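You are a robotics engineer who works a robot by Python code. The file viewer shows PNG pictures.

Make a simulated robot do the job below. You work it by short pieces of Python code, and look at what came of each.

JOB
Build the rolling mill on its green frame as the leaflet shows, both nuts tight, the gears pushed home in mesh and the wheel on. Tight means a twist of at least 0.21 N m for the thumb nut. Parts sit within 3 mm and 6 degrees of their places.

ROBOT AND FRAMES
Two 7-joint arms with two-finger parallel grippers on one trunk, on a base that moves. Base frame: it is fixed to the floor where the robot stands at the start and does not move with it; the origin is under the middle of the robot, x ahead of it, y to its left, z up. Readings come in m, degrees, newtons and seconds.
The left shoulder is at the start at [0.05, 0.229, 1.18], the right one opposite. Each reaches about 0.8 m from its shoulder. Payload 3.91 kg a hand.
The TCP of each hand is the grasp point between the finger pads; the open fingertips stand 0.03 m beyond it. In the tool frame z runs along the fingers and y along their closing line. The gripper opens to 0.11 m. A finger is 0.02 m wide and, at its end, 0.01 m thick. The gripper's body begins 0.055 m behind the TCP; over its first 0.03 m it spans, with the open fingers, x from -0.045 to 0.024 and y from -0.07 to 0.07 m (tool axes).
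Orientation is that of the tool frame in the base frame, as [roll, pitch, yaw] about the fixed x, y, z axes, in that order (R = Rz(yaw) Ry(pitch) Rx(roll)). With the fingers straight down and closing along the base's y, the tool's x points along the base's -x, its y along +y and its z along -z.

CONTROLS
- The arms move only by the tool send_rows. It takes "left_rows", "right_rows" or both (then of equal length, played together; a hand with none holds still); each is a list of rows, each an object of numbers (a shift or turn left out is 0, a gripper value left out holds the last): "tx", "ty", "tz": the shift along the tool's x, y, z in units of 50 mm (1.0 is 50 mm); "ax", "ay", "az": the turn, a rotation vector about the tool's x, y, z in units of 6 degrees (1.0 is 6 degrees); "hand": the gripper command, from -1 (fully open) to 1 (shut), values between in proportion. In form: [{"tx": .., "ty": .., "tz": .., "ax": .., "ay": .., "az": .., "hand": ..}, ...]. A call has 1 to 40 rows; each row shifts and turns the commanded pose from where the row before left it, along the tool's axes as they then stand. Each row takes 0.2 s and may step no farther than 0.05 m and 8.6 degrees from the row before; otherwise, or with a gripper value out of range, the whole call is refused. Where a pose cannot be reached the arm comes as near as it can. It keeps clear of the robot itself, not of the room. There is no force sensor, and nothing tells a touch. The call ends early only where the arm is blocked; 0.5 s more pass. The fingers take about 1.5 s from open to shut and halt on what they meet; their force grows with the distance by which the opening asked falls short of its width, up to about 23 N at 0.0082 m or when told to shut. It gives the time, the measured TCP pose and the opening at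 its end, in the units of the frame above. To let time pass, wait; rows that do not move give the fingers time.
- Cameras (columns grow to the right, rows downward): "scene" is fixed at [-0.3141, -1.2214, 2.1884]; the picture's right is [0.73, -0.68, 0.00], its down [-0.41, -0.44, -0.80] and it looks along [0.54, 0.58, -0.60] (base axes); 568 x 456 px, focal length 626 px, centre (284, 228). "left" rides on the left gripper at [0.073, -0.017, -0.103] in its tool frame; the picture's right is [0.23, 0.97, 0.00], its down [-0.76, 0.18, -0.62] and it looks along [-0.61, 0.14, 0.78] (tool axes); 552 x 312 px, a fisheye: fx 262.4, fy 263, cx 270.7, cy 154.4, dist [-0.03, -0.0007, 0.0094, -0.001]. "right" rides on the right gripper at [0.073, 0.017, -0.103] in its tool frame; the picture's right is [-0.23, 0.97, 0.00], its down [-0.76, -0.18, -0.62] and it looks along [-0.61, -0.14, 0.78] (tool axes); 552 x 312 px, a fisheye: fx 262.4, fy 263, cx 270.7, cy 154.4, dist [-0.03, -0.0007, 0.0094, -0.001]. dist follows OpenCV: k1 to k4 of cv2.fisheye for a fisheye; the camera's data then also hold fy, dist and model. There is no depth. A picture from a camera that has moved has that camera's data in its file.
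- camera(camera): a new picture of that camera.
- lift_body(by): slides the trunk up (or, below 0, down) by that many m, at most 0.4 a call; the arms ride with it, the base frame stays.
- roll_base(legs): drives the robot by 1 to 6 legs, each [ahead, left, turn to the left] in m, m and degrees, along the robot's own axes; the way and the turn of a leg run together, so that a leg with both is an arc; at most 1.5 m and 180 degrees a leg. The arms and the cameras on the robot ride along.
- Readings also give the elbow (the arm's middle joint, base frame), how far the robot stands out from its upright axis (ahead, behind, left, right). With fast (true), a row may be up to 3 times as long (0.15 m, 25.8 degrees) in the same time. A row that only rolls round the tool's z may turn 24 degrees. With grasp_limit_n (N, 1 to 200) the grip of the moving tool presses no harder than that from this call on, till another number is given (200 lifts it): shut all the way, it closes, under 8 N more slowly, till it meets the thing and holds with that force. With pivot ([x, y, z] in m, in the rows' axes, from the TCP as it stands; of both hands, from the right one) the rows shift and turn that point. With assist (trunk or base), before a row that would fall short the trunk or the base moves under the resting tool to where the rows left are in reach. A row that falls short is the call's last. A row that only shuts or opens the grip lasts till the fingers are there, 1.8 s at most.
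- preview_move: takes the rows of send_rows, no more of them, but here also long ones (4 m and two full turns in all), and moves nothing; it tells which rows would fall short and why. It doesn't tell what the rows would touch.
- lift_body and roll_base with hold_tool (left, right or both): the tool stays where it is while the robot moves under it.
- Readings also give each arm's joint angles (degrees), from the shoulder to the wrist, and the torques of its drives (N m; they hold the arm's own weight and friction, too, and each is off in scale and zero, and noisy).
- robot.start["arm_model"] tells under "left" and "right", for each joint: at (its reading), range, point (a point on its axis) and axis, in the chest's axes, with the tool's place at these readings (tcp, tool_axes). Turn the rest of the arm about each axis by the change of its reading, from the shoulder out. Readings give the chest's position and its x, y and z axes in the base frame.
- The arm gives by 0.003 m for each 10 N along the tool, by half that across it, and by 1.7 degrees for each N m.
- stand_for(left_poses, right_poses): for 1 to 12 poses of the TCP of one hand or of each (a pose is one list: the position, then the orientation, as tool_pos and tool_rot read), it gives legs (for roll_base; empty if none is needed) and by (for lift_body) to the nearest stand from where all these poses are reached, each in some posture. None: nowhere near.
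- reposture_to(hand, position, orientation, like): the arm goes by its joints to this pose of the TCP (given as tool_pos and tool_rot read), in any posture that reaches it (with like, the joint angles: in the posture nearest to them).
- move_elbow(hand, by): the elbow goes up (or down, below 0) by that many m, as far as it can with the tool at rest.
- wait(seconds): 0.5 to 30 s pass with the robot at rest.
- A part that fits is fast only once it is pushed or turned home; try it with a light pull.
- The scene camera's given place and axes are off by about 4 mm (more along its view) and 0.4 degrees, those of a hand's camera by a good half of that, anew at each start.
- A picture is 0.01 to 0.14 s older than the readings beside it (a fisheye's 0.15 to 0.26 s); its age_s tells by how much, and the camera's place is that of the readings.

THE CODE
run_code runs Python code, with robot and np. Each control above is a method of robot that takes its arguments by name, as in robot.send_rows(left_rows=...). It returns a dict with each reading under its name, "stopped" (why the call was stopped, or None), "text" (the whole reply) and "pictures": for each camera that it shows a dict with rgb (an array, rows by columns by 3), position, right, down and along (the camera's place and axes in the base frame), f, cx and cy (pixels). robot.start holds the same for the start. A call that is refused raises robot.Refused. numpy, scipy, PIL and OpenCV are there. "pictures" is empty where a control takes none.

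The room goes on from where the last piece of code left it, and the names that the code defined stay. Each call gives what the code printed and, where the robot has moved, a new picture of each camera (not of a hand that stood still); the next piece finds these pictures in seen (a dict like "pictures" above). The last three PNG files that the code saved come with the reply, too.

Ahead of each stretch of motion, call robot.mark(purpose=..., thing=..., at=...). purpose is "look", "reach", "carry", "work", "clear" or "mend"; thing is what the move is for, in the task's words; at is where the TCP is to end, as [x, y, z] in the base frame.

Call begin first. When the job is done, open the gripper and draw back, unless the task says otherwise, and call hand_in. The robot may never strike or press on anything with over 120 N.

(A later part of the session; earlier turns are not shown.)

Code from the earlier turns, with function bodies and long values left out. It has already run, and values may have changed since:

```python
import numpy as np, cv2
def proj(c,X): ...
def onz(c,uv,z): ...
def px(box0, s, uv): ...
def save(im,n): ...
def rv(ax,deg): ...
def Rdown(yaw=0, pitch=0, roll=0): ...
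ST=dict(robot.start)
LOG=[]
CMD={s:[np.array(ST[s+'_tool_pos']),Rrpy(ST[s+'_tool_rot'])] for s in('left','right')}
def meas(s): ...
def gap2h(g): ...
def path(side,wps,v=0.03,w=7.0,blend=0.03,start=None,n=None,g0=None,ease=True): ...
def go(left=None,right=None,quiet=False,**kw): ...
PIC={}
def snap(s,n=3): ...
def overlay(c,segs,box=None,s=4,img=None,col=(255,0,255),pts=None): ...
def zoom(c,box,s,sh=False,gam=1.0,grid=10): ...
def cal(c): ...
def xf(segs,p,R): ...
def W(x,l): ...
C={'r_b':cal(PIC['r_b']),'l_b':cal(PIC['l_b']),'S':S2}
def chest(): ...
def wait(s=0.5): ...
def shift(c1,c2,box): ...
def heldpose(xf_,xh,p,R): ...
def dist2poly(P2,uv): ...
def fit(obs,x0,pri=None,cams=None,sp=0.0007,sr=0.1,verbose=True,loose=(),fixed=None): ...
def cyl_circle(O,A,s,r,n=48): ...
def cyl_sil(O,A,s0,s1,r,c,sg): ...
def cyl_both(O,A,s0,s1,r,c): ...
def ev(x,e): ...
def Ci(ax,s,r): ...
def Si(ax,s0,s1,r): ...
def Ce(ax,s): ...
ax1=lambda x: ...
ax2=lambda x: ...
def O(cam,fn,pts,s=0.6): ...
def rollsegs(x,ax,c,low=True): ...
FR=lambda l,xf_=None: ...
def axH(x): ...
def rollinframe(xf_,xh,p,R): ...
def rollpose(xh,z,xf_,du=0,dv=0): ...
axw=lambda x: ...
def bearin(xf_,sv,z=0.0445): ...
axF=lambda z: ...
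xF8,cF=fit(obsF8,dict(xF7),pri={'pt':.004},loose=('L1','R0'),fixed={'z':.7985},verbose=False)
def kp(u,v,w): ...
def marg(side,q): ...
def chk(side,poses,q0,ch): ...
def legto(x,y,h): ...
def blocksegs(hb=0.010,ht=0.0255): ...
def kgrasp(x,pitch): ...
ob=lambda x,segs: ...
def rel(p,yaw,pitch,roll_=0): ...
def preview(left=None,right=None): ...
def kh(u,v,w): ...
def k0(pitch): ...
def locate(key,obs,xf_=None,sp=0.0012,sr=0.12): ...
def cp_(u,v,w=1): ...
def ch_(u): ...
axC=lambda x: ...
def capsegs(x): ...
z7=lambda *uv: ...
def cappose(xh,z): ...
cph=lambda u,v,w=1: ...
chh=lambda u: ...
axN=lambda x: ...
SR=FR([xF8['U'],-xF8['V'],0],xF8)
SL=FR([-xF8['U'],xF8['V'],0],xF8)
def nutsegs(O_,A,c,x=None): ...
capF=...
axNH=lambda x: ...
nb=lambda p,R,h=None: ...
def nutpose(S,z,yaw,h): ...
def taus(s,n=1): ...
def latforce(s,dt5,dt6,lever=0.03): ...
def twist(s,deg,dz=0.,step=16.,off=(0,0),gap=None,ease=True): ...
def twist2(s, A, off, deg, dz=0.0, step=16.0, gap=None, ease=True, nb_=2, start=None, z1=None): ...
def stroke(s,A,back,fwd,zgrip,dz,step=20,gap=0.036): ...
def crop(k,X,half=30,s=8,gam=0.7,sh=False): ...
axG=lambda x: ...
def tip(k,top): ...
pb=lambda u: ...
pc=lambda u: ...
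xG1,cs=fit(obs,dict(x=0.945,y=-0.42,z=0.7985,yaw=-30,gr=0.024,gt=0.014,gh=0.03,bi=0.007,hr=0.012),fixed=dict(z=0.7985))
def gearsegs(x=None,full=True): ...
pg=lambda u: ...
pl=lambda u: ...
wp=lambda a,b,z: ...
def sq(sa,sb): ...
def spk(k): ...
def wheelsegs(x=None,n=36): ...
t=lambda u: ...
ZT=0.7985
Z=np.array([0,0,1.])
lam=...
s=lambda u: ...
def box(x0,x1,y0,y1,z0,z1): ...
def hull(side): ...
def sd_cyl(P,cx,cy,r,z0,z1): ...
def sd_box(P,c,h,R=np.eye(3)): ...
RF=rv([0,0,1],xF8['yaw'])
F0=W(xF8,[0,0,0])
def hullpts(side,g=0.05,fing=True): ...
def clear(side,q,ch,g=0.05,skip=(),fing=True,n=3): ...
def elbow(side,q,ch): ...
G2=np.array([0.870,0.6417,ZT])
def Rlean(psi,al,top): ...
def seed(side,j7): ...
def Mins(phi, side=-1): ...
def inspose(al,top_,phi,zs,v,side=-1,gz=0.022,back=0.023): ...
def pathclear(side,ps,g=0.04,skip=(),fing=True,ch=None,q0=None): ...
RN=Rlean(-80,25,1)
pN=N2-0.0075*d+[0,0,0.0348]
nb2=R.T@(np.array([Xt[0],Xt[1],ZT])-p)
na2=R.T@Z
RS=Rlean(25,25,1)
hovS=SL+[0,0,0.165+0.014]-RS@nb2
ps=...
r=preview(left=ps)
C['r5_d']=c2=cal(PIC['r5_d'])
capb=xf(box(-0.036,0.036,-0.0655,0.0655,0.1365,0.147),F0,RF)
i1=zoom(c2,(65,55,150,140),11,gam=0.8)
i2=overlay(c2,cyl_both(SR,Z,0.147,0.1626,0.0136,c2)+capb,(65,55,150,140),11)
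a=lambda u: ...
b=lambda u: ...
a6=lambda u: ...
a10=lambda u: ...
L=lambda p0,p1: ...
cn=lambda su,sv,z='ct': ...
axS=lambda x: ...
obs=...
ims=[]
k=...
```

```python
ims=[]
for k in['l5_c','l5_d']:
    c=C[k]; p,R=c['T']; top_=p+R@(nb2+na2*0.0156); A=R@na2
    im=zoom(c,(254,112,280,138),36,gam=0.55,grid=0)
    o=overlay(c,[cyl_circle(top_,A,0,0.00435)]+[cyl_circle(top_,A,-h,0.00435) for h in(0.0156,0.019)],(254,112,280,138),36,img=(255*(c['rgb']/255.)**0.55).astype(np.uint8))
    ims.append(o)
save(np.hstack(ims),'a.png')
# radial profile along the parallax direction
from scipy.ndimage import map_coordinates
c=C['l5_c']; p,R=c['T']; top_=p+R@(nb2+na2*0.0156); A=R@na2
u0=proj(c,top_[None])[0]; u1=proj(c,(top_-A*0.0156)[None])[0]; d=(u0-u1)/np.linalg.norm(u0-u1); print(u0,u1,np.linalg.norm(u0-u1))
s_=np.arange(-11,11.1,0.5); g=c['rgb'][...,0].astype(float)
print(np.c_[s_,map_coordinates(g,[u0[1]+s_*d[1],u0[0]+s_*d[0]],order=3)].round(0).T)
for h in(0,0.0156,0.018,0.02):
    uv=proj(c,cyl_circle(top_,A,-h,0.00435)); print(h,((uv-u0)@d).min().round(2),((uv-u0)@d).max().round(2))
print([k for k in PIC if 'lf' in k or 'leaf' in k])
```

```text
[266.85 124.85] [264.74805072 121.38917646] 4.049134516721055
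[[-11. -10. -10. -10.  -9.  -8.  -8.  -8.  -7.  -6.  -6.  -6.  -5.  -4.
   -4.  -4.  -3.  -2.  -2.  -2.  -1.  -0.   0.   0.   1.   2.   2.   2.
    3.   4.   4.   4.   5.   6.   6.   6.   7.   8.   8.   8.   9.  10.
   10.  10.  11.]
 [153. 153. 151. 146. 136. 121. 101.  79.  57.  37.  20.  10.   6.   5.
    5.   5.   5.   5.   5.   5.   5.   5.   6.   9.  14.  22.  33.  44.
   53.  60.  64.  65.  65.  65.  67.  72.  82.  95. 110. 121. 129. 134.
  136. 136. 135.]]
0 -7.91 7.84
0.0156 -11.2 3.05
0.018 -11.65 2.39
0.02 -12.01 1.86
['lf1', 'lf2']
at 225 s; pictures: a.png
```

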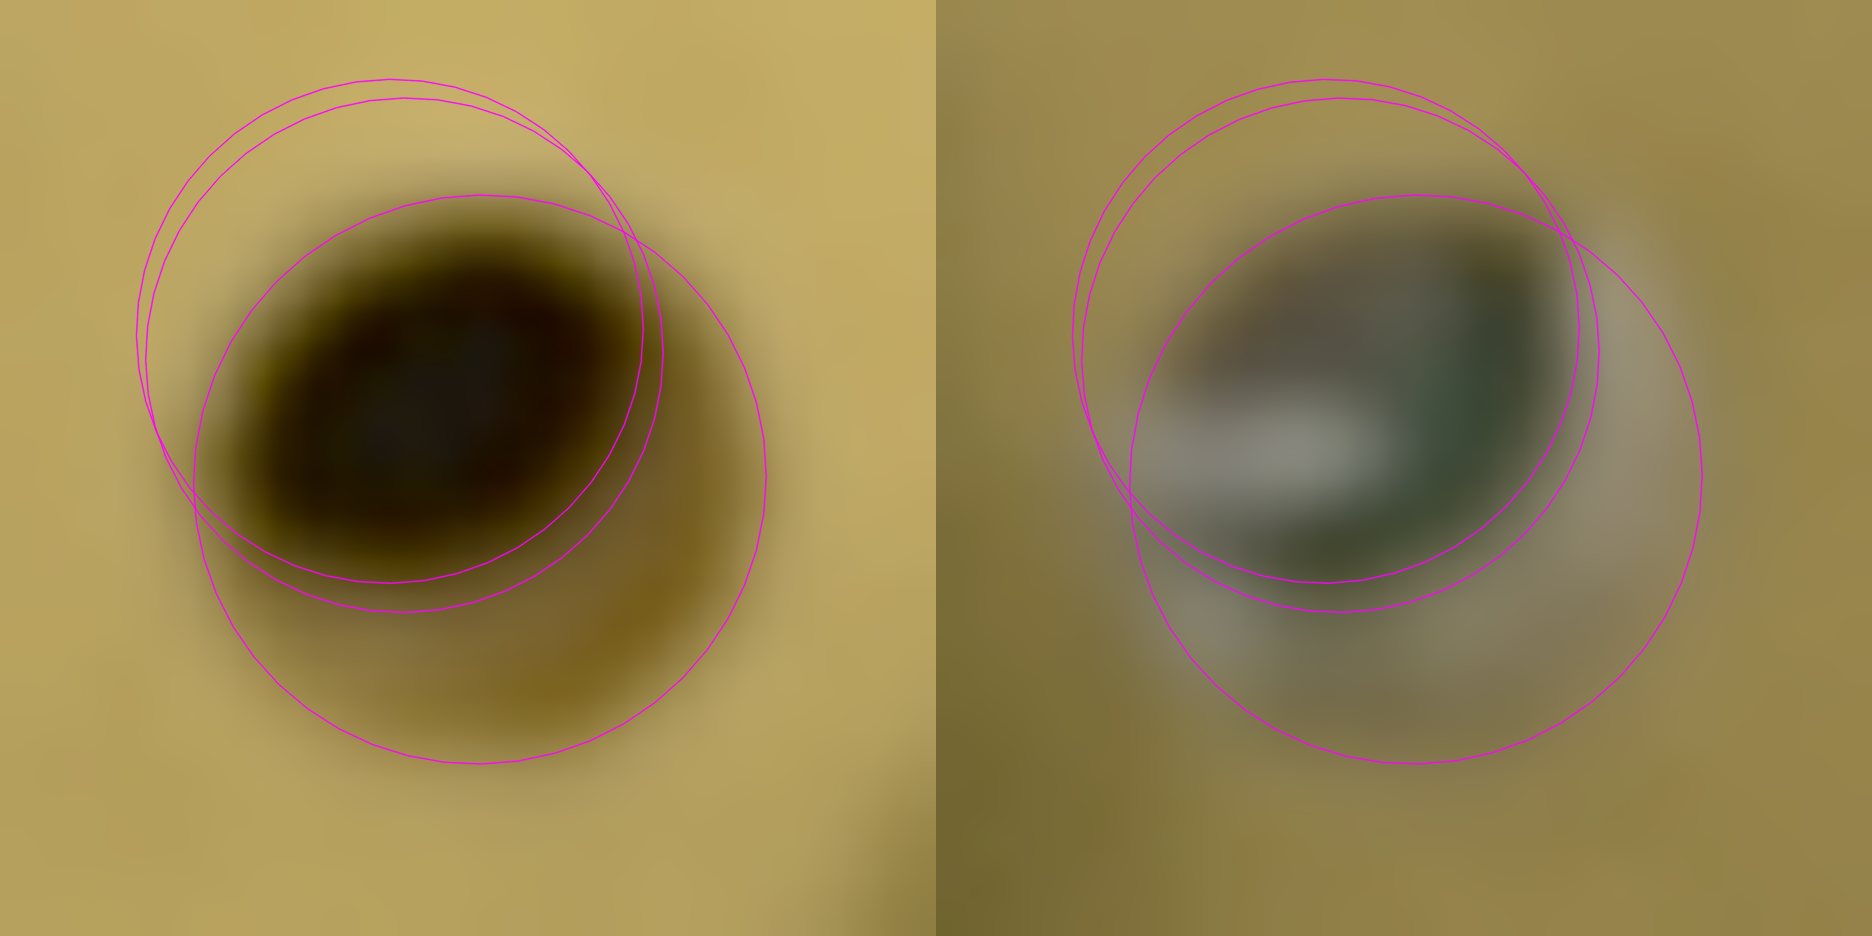

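```python
c=C['l5_c']; p,R=c['T']; Xt=onz(c,(266.95,125.0),ZT+0.0185); nb2=R.T@(np.array([Xt[0],Xt[1],ZT])-p); print(nb2)
c=C['l5_d']; p,R=c['T']; St=onz(c,(262.4,120.0),ZT+0.1653); nbw=p+R@nb2; print('stud',St,'nut bottom',nbw,'axis',R@na2)
dxy=(St-nbw)*[1,1,0]; print(dxy)
pc_,Rc_=CMD['left']; h0=nbw[2]-ZT
P=lambda h:pc_+dxy+[0,0,h-h0]
ps=path('left',[(P(0.170),Rc_)],n=3,ease=False)+[(P(h),Rc_,1.0) for h in(0.1675,0.165,0.1625,0.160)]
go(left=ps)
PIC['l5_e']=snap('left',5)
save(zoom(PIC['l5_e'],(230,90,305,160),12,gam=0.7),'a.png')
```

```text
[-0.00839037  0.00023839  0.03513135]
stud [0.56662701 0.36572654 0.9638    ] nut bottom [0.56758797 0.36597558 0.97659719] axis [-3.62700997e-03  3.97990719e-04  9.99993343e-01]
[-0.00096095 -0.00024903 -0.        ]
left t 226.5 pos [0.5601 0.363  0.9939] err mm [ 1.1 -0.1 -0.9] rot err [ 0.04 -0.09 -0.1 ] gap 0.0268 
   q [103.2, 5.4, -103.9, 116.9, -92.5, 96.5, 159.7] tau [15.64, 2.72, 7.61, 0.06, -0.39, 0.65, 0.11]
   chest [0.2503, 0.4827, 1.1858] base [0.2494, 0.4888, -25.1]
at 226 s; pictures: scene, left, a.png
```

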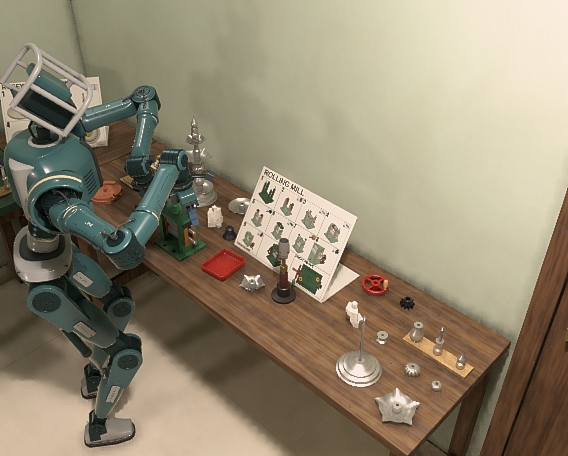

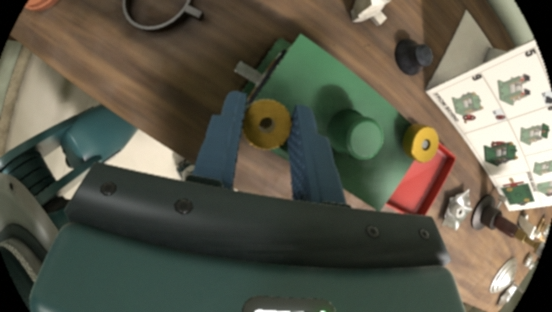

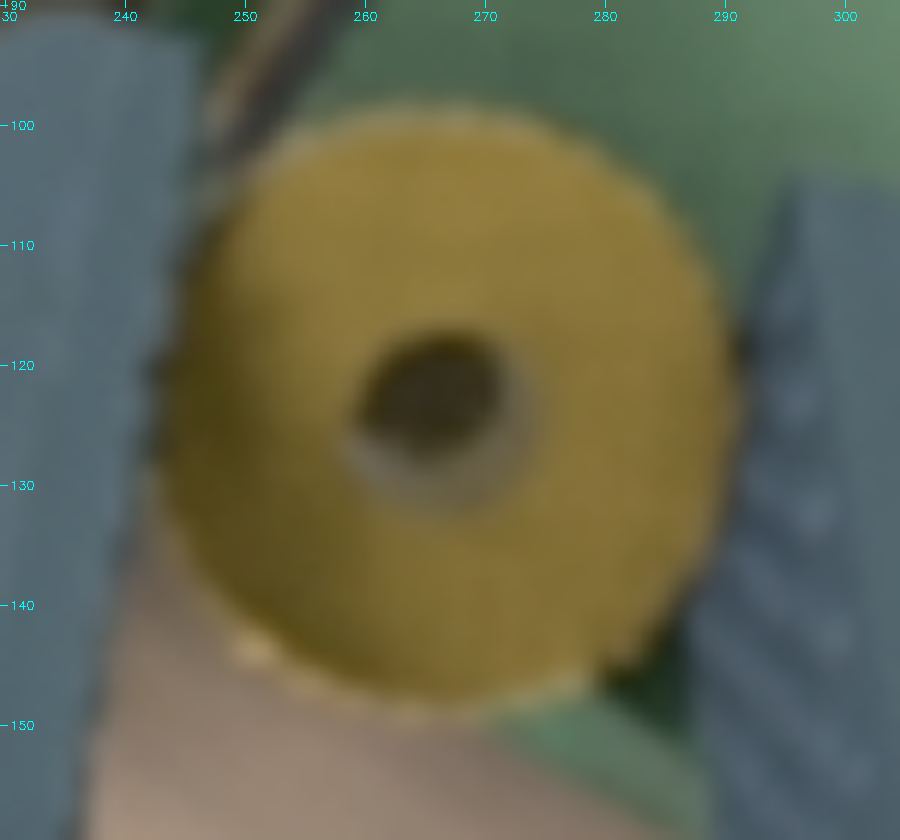

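```python
go(left=[(P(h),Rc_,1.0) for h in(0.1575,0.155,0.1535)])
p,R=CMD['left']; A2=(p+R@nb2)[:2]; print(A2, meas('left')[0]+meas('left')[1]@nb2-[0,0,ZT])
PIC['l5_f']=snap('left',3)
robot.mark(purpose='work',thing='screw the second thumb nut down',at=[A2[0].round(3),A2[1].round(3),0.98])
ps=[(p,R,gap2h(0.036))]+path('left',[(np.array([A2[0],A2[1],0.9872]),Rdown(221,0),0.036)],w=8,g0=gap2h(0.036))
pathclear('left',ps,0.036,fing=False)
go(left=ps)
print(ST["left joints allow a turn about the tool's z of"])
PIC['l5_g']=snap('left',3)
save(np.hstack([zoom(PIC[k],(220,70,330,170),8,gam=0.7) for k in('l5_f','l5_g')]),'a.png')
```

```text
left t 227.2 pos [0.5591 0.3648 0.9883] err mm [0.1 1.7 0. ] rot err [-0.04 -0.13 -0.14] gap 0.0268 
   q [102.6, 5.3, -104.6, 116.8, -93.3, 96.1, 159.9] tau [14.38, 2.42, 6.69, -0.88, -0.34, 0.36, 0.07]
   chest [0.2502, 0.4828, 1.1859] base [0.2494, 0.4888, -25.1]
[0.56563221 0.36592594] [0.56585163 0.36760358 0.15442738]
left 7 rows; end q [ 96.  22. -97. 118. -88.  83. 162.] err 0.0 margin 10 [((0.064, 3), 'knob'), ((0.079, 0), 'frame'), ((0.092, 6), 'lamp'), ((0.175, 6), 'figC'), ((0.221, 0), 'table')]
left t 229.5 pos [0.5657 0.365  0.9864] err mm [ 0.1 -0.9 -0.8] rot err [ 0.13 -0.15  0.2 ] gap 0.0359 
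   q [95.4, 21.8, -97.0, 117.7, -87.9, 83.4, 161.8] tau [16.49, 1.71, 8.81, -0.04, 0.16, 0.28, 0.04]
   chest [0.2502, 0.4828, 1.1858] base [0.2494, 0.4888, -25.1]
[330.0, -10.0]
at 230 s; pictures: scene, left, a.png
```

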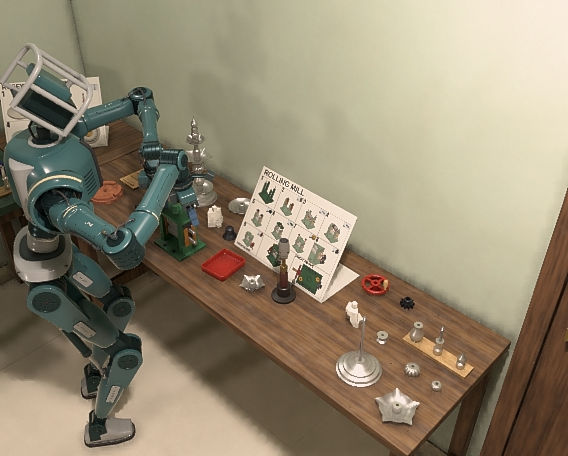

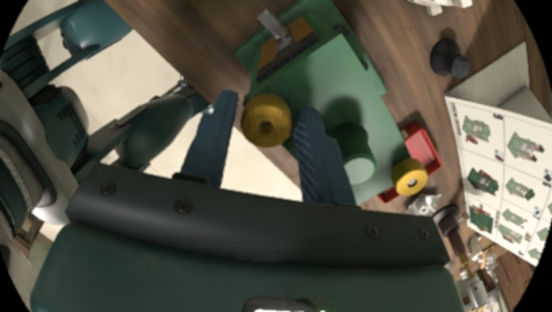

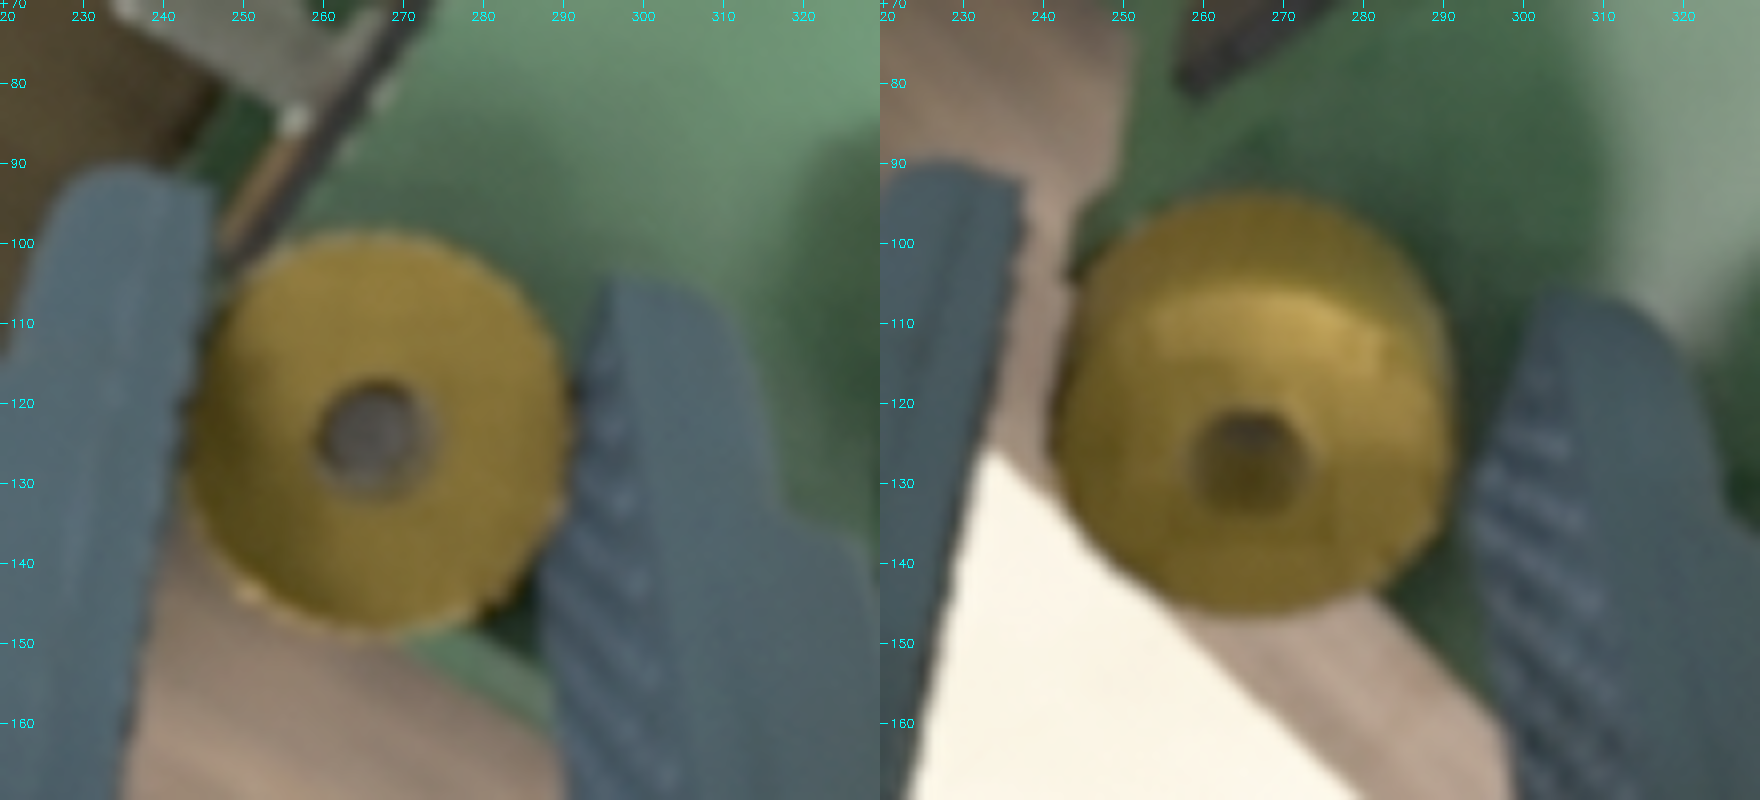

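```python
p,R=CMD['left']; ps=[(p,R,1.0)]
ps+=[(p-[0,0,0.001],R,1.0),(p-[0,0,0.002],R,1.0)]
ps+=twist2('left',A2,(0,0),326,0.0011,step=18,start=ps[-1])
go(left=ps); t=taus('left'); print(latforce('left',t[4]-0.05,t[5]-0.05))
PIC['l5_h']=snap('left',3)
if abs(t[6])<0.25:
    go(left=stroke('left',A2,326,326,0.9858,0.0012)); t=taus('left'); print(latforce('left',t[4]-0.05,t[5]-0.05))
PIC['l5_i']=snap('left',3)
save(np.hstack([zoom(PIC[k],(220,70,330,170),8,gam=0.7) for k in('l5_h','l5_i')]),'a.png')
```

```text
left t 234.8 pos [0.5655 0.3658 0.9846] err mm [-0.1 -0.1  0.5] rot err [0.22 0.05 0.1 ] gap 0.0273 
   q [94.0, 22.0, -94.9, 117.5, -88.1, 85.4, -164.6] tau [14.15, 1.62, 6.54, -0.71, -0.87, -0.36, -0.02]
   chest [0.2502, 0.4843, 1.18] base [0.2493, 0.4888, -25.1]
[-2.7  3.7]
left t 243.0 pos [0.5669 0.3667 0.9827] err mm [ 1.3  0.8 -1.9] rot err [-0.05 -0.19 -0.3 ] gap 0.0268 
   q [92.4, 22.1, -94.4, 117.8, -89.7, 86.0, -164.6] tau [15.73, 0.75, 8.45, -0.84, -0.58, -0.38, 0.03]
   chest [0.2491, 0.483, 1.1829] base [0.2494, 0.4889, -25.1]
[-1.5  3.1]
at 243 s; pictures: scene, left, a.png
```

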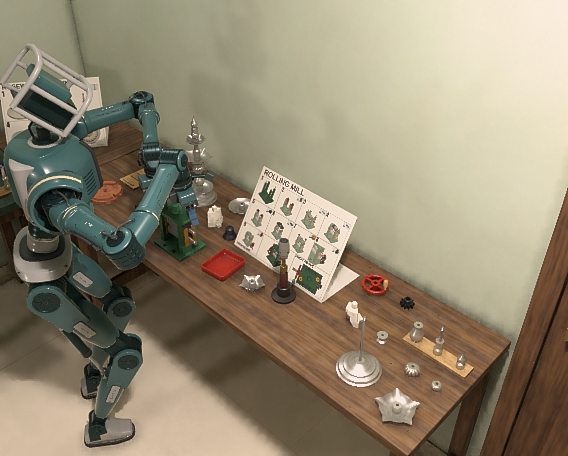

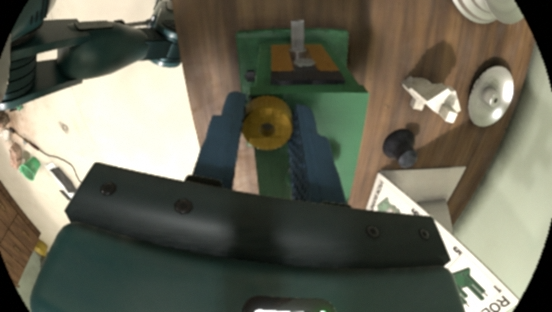

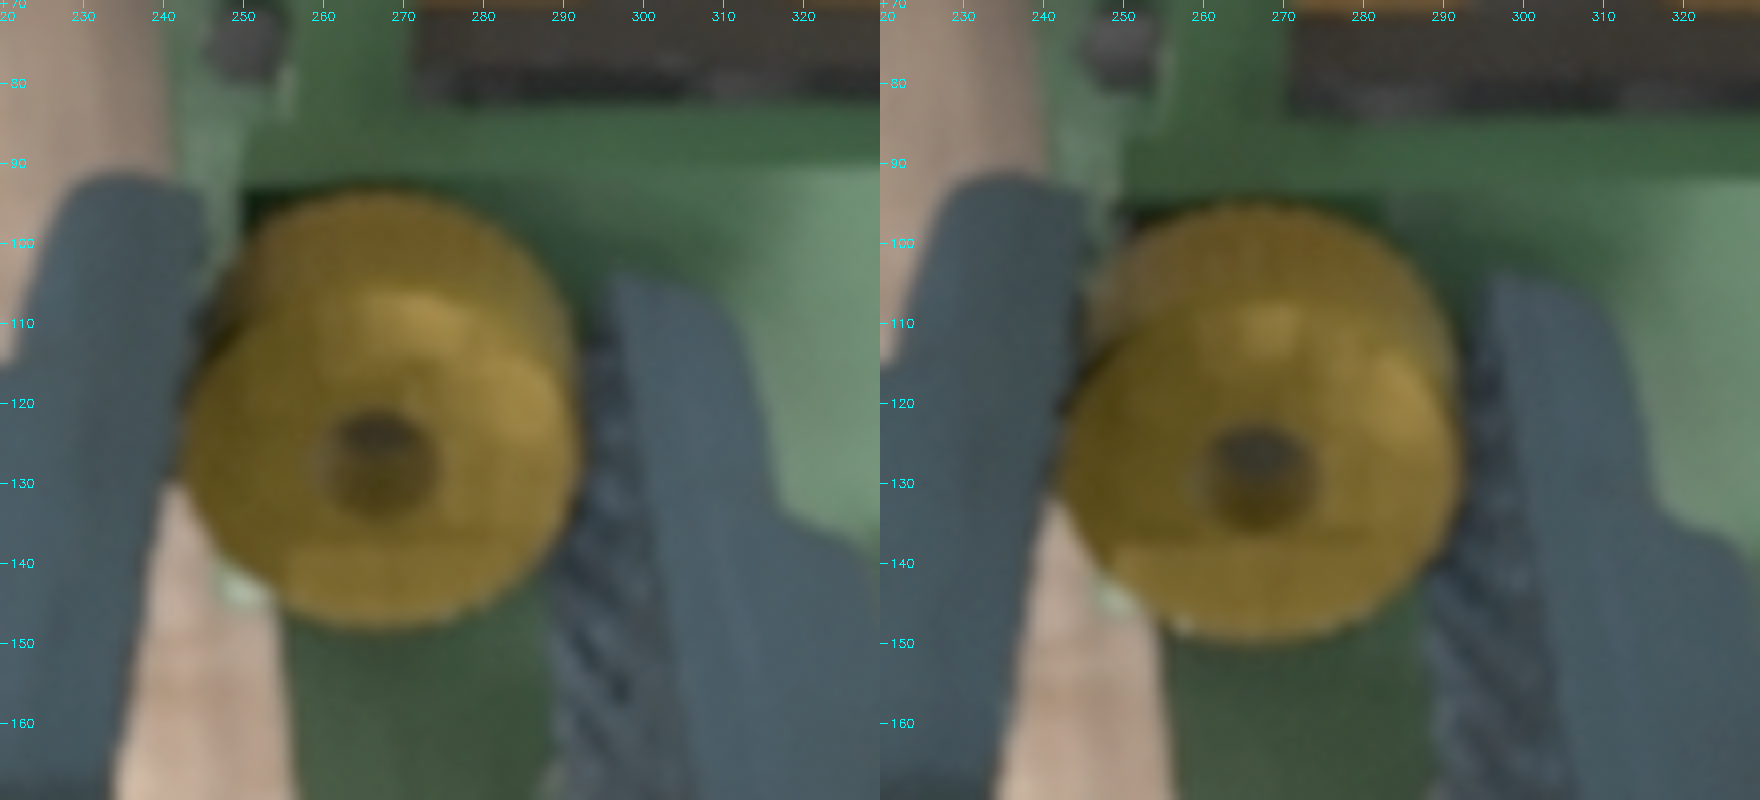

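```python
A2=A2+[-0.0003,0.0006]
for zg in(0.9852,0.9843):
    go(left=stroke('left',A2,326,326,zg,0.0011)); t=taus('left'); print(latforce('left',t[4]-0.05,t[5]-0.05))
    if t[6]<-0.15: break
PIC['l5_j']=snap('left',3)
save(np.hstack([zoom(PIC[k],(220,70,330,170),8,gam=0.7) for k in('l5_i','l5_j')]),'a.png')
```

```text
left t 251.5 pos [0.5657 0.3667 0.9814] err mm [ 0.4  0.2 -2.7] rot err [-0.1   0.03  0.2 ] gap 0.0269 
   q [92.2, 22.2, -94.6, 117.8, -90.1, 85.6, -164.1] tau [16.22, 1.68, 8.59, 0.05, 0.06, 0.31, 0.11]
   chest [0.2492, 0.4825, 1.1834] base [0.2494, 0.4888, -25.1]
[-0.6 -1. ]
left t 259.8 pos [0.566  0.367  0.9793] err mm [ 0.7  0.5 -3.9] rot err [ 0.1  -0.03 -0.2 ] gap 0.0268 
   q [92.6, 22.1, -95.3, 117.7, -89.8, 85.2, -164.6] tau [16.29, 1.65, 8.54, -0.08, 0.07, 0.35, 0.0]
   chest [0.2493, 0.4825, 1.1829] base [0.2494, 0.4888, -25.1]
[-0.6 -1.2]
at 260 s; pictures: scene, left, a.png
```

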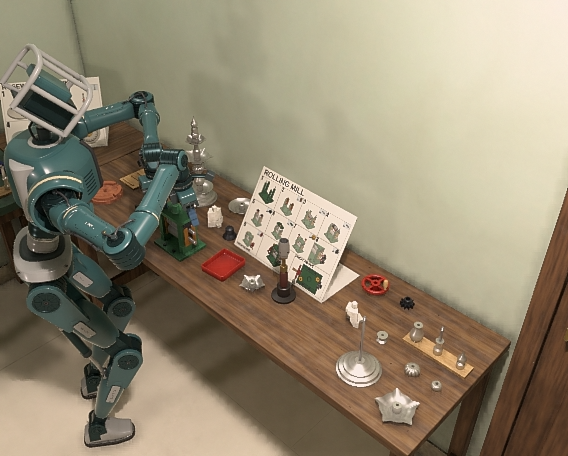

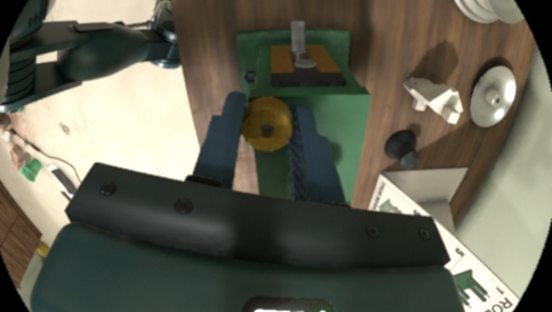

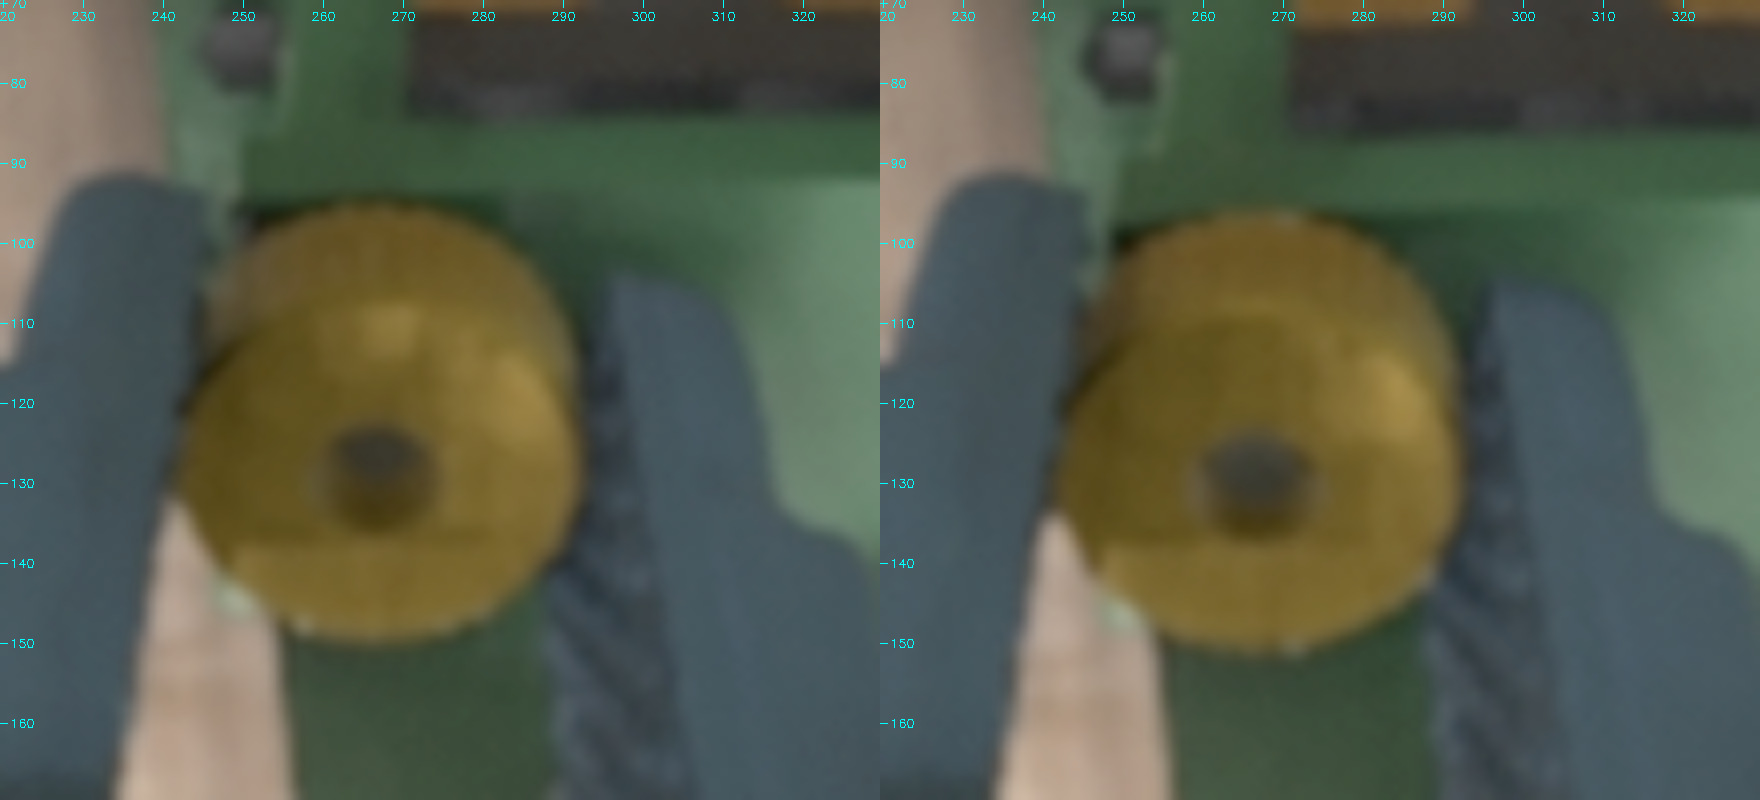

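```python
go(left=stroke('left',A2,326,140,0.9853,0.0004))
tot=140
while taus('left')[6]>-0.13 and tot<320:
    d=min(46,326-tot); go(left=twist2('left',A2,(0,0),d,0.0001,step=16,ease=False),quiet=True); tot+=d; print(tot,taus('left')[6],ST['left_finger_gap'],meas('left')[0])
PIC['l5_k']=snap('left',3)
save(np.hstack([zoom(PIC[k],(220,70,330,170),8,gam=0.7) for k in('l5_j','l5_k')]),'a.png')
```

```text
left t 266.0 pos [0.566  0.3655 0.9797] err mm [ 0.7 -1.  -5.2] rot err [-0.31 -0.05  0.2 ] gap 0.0271 
   q [94.0, 22.0, -96.1, 117.9, -89.0, 84.0, 21.9] tau [15.53, 2.39, 7.66, 1.59, 0.5, 0.92, -0.11]
   chest [0.2505, 0.4837, 1.1815] base [0.2493, 0.4888, -25.1]
186 -0.3 0.027 [0.566  0.366  0.9796]
at 267 s; pictures: scene, left, a.png
```

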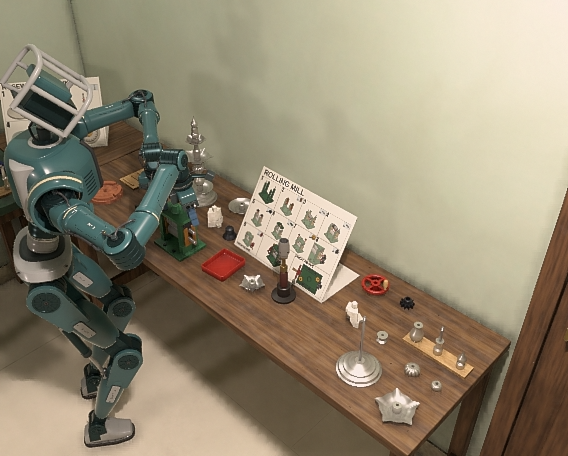

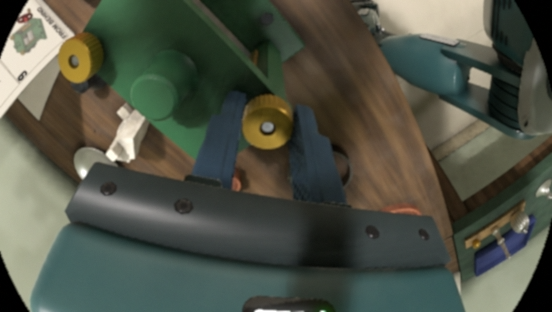

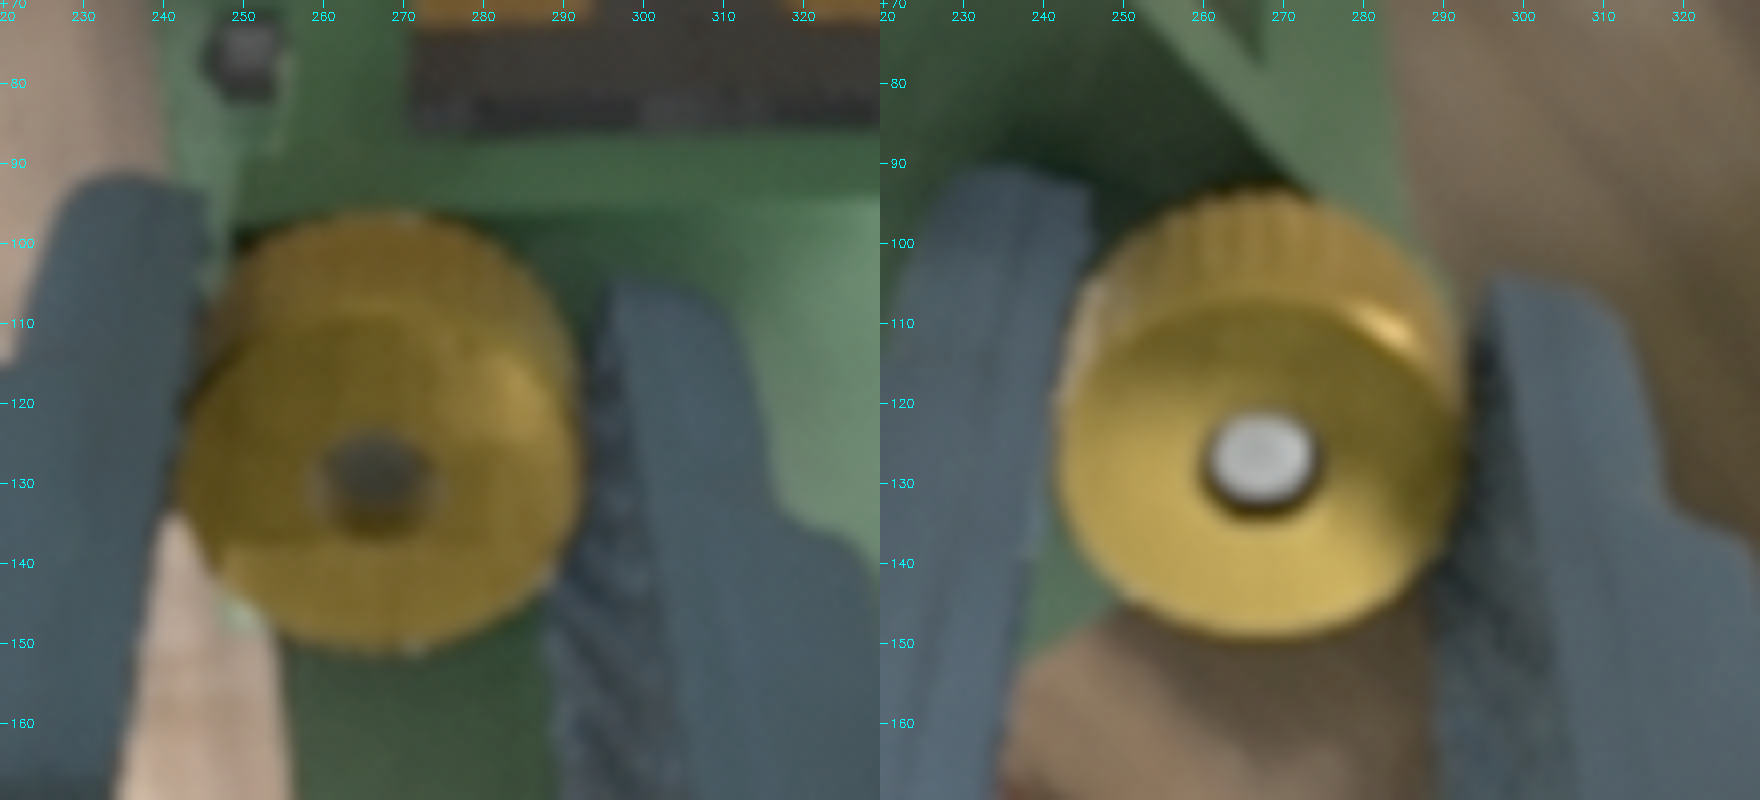

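```python
go(left=twist2('left',A2,(0,0),36,0.0,step=12,ease=False))
go(left=twist2('left',A2,(0,0),5,0.0,step=5,ease=False))
PIC['l5_l']=snap('left',4)
save(np.hstack([zoom(PIC[k],(235,85,300,155),13,gam=0.7) for k in('l5_k','l5_l')]),'a.png')
```

```text
left t 267.9 pos [0.5657 0.3656 0.9796] err mm [ 0.4 -0.9 -5.2] rot err [-0.  -0.   0.4] gap 0.0268 
   q [93.2, 22.0, -95.6, 117.7, -89.4, 84.7, -60.0] tau [16.4, 1.02, 8.46, 1.17, 0.19, 0.19, -0.11]
   chest [0.2506, 0.4839, 1.1831] base [0.2493, 0.4888, -25.1]
left t 268.5 pos [0.5657 0.3656 0.9796] err mm [ 0.4 -0.9 -5.2] rot err [ 0.1  -0.01  0.2 ] gap 0.0268 
   q [93.2, 22.0, -95.5, 117.7, -89.4, 84.8, -65.1] tau [16.1, 1.26, 8.81, 0.65, 0.02, 0.22, -0.17]
   chest [0.2506, 0.4839, 1.1831] base [0.2494, 0.4888, -25.1]
at 268 s; pictures: scene, left, a.png
```

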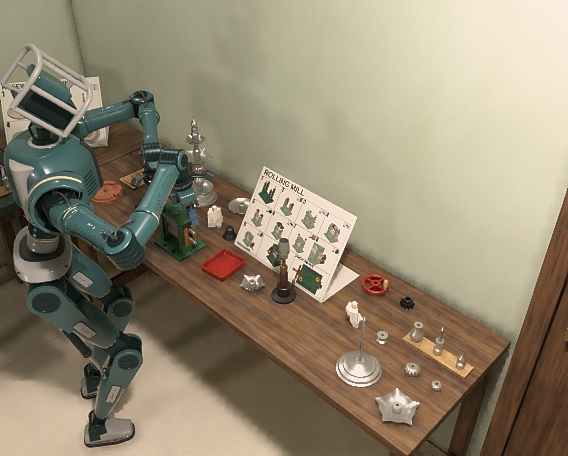

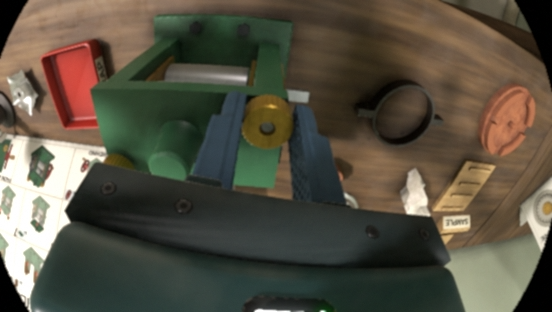

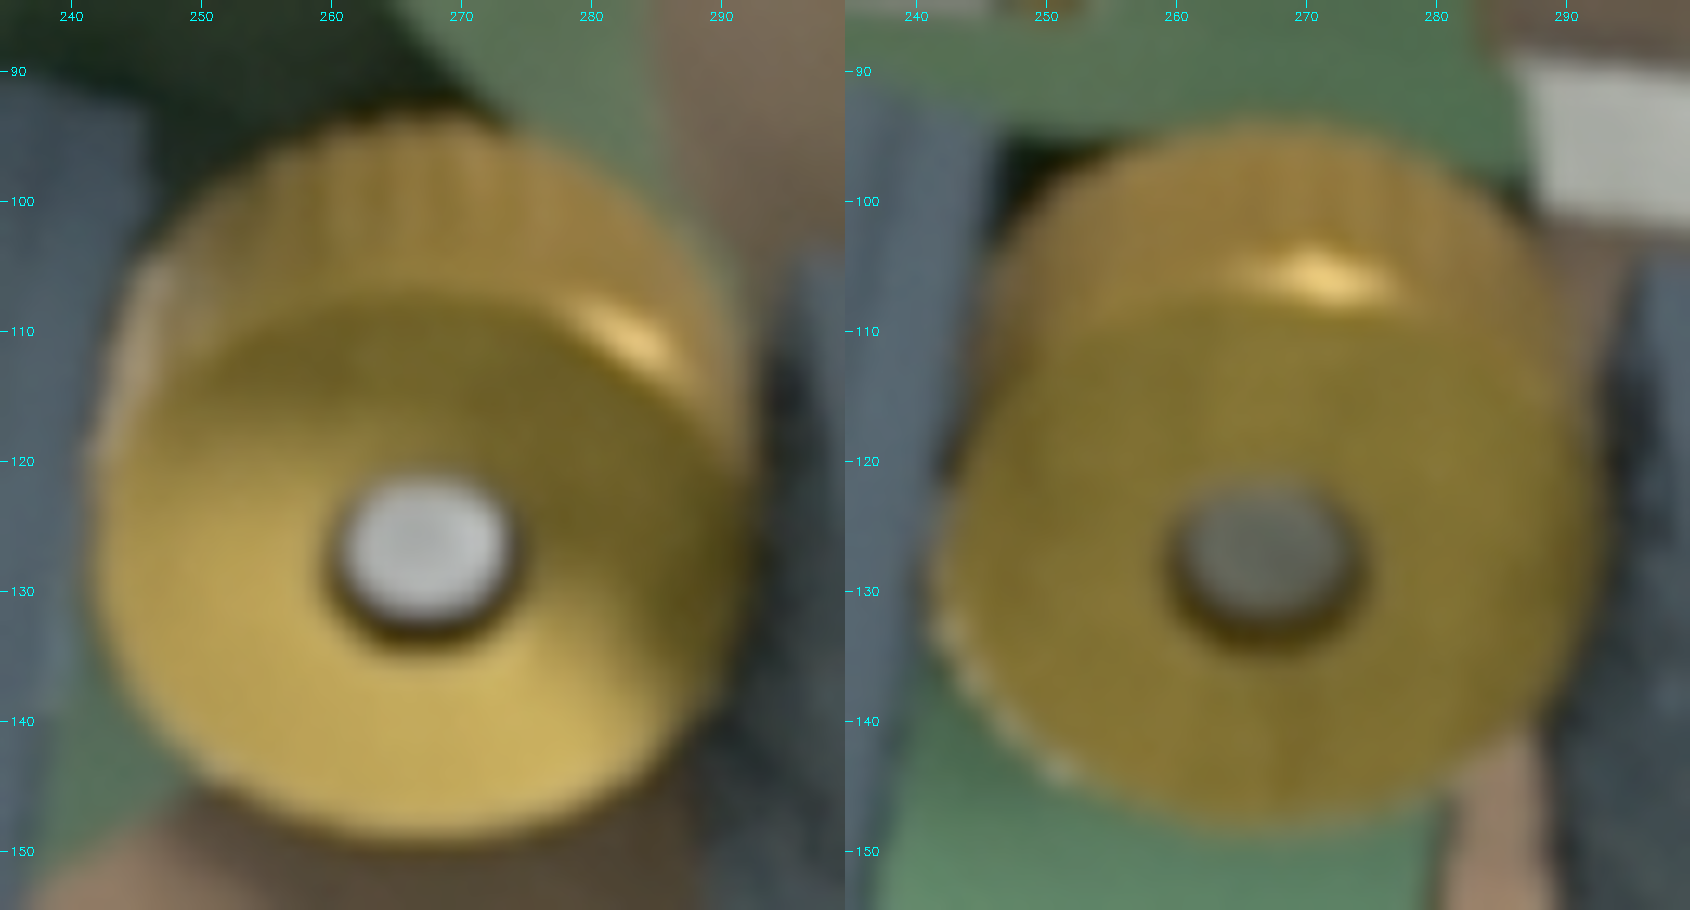

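```python
t0=ST['t']
for stp,n in((1.0,3),(0.5,3)):
    go(left=twist2('left',A2,(0,0),stp*n,0.0,step=stp,ease=False),quiet=True); print(round(ST['t']-t0,2),taus('left')[6],ST['left_joint angles'][6],ST['left_finger_gap']); t0=ST['t']
print('left j7 torque at rest earlier',np.mean([l['left_joint torques'][6] for l in LOG[-80:-22] if 'left_joint torques' in l]).round(3),np.std([l['left_joint torques'][6] for l in LOG[-80:-22] if 'left_joint torques' in l]).round(3))
print('right j7 torque at rest',np.mean([l['right_joint torques'][6] for l in LOG[-18:]]).round(3),np.std([l['right_joint torques'][6] for l in LOG[-18:]]).round(3))
```

```text
0.8 -0.25 -67.7 0.0268
0.7 -0.3 -69.2 0.0268
left j7 torque at rest earlier 0.07 0.022
right j7 torque at rest 0.035 0.023
at 270 s; pictures: scene, left
```

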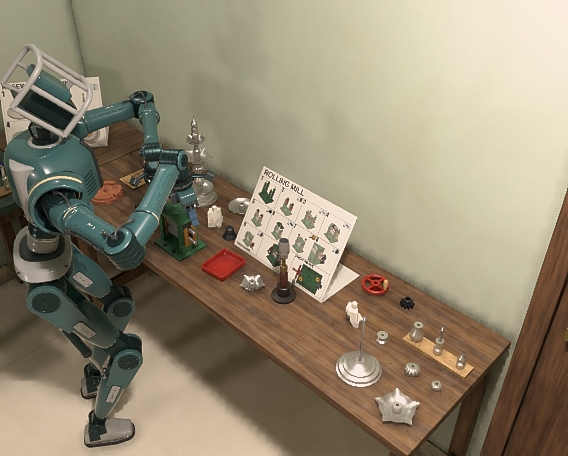

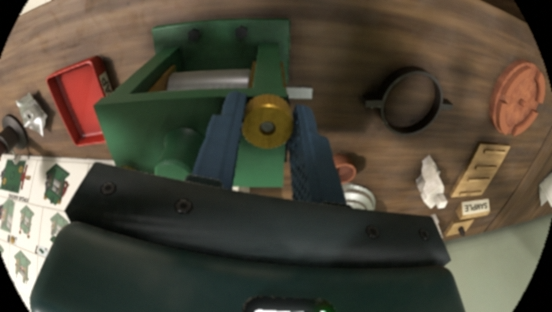

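```python
p,R=CMD['left']; CMD['left']=[p+[0.0004,-0.0005,-0.005],R]
RG=Rlean(-2,28,1); dG=np.array([np.cos(np.radians(-2)),np.sin(np.radians(-2)),0]); pG=G2-0.009*dG+[0,0,0.046]
hov=pG+[-0.018,0.012,0.05]
p,R=CMD['left']
robot.mark(purpose='clear',thing='second thumb nut',at=(p+[0,0,0.04]).round(3).tolist())
ps1=[(p,R,gap2h(0.037))]
ps=path('left',[(p+[0,0,0.035],Rdown(-5,0)),(np.array([0.655,0.50,1.04]),Rdown(65,-3)),(np.array([0.77,0.655,1.0]),Rdown(150,-12)),(hov,RG)],v=0.035,w=8.2,blend=0.04,g0=gap2h(0.037))
pathclear('left',ps,0.037,skip=('gear2',)); r=preview(left=ps1+ps)
if 'every row' in r['text']:
    go(left=ps1,quiet=True)
    robot.mark(purpose='reach',thing='first gear',at=pG.round(3).tolist())
    go(left=ps); wait(); print(ST['left_elbow'],clear('left',ST['left_joint angles'],chest(),0.037,n=5))
    PIC['l6_a']=snap('left',5); C['l6_a']=c=cal(PIC['l6_a'])
    xG2=dict(xG1,x=G2[0],y=G2[1],yaw=0)
    save(overlay(c,ob(xG2,gearsegs(full=False))+xf(box(-.03,.03,-.016,.016,0,.08),np.array([.88,.73,ZT]),rv([0,0,1],-22))+lam[:2],None,3),'a.png')
    save(crop('l6_a',G2+[0,0,0.02],42,12,0.55),'b.png')
```

```text
left 26 rows; end q [  84.   75. -106.  110. -128.   59.   73.] err 0.0 margin 18 [((0.02, 0), 'knob'), ((0.024, 24), 'lamp'), ((0.03, 0), 'frame'), ((0.033, 25), 'figA'), ((0.045, 25), 'figB')]
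every row is in reach
left t 276.3 pos [0.8423 0.6557 0.8952] err mm [-0.7  1.7  0.7] rot err [ 0.18  0.09 -0.21] gap 0.0368 
   q [82.9, 75.6, -104.8, 110.4, -127.9, 58.8, 72.0] tau [12.03, 2.47, 8.71, 0.69, -0.57, -0.11, 0.12]
   chest [0.2505, 0.4839, 1.1837] base [0.2494, 0.4888, -25.1]
[0.6043, 0.8965, 1.1657] [(0.025, 'lamp'), (0.032, 'figA'), (0.046, 'figB'), (0.057, 'gear2'), (0.083, 'table')]
at 277 s; pictures: scene, left, a.png, b.png
```

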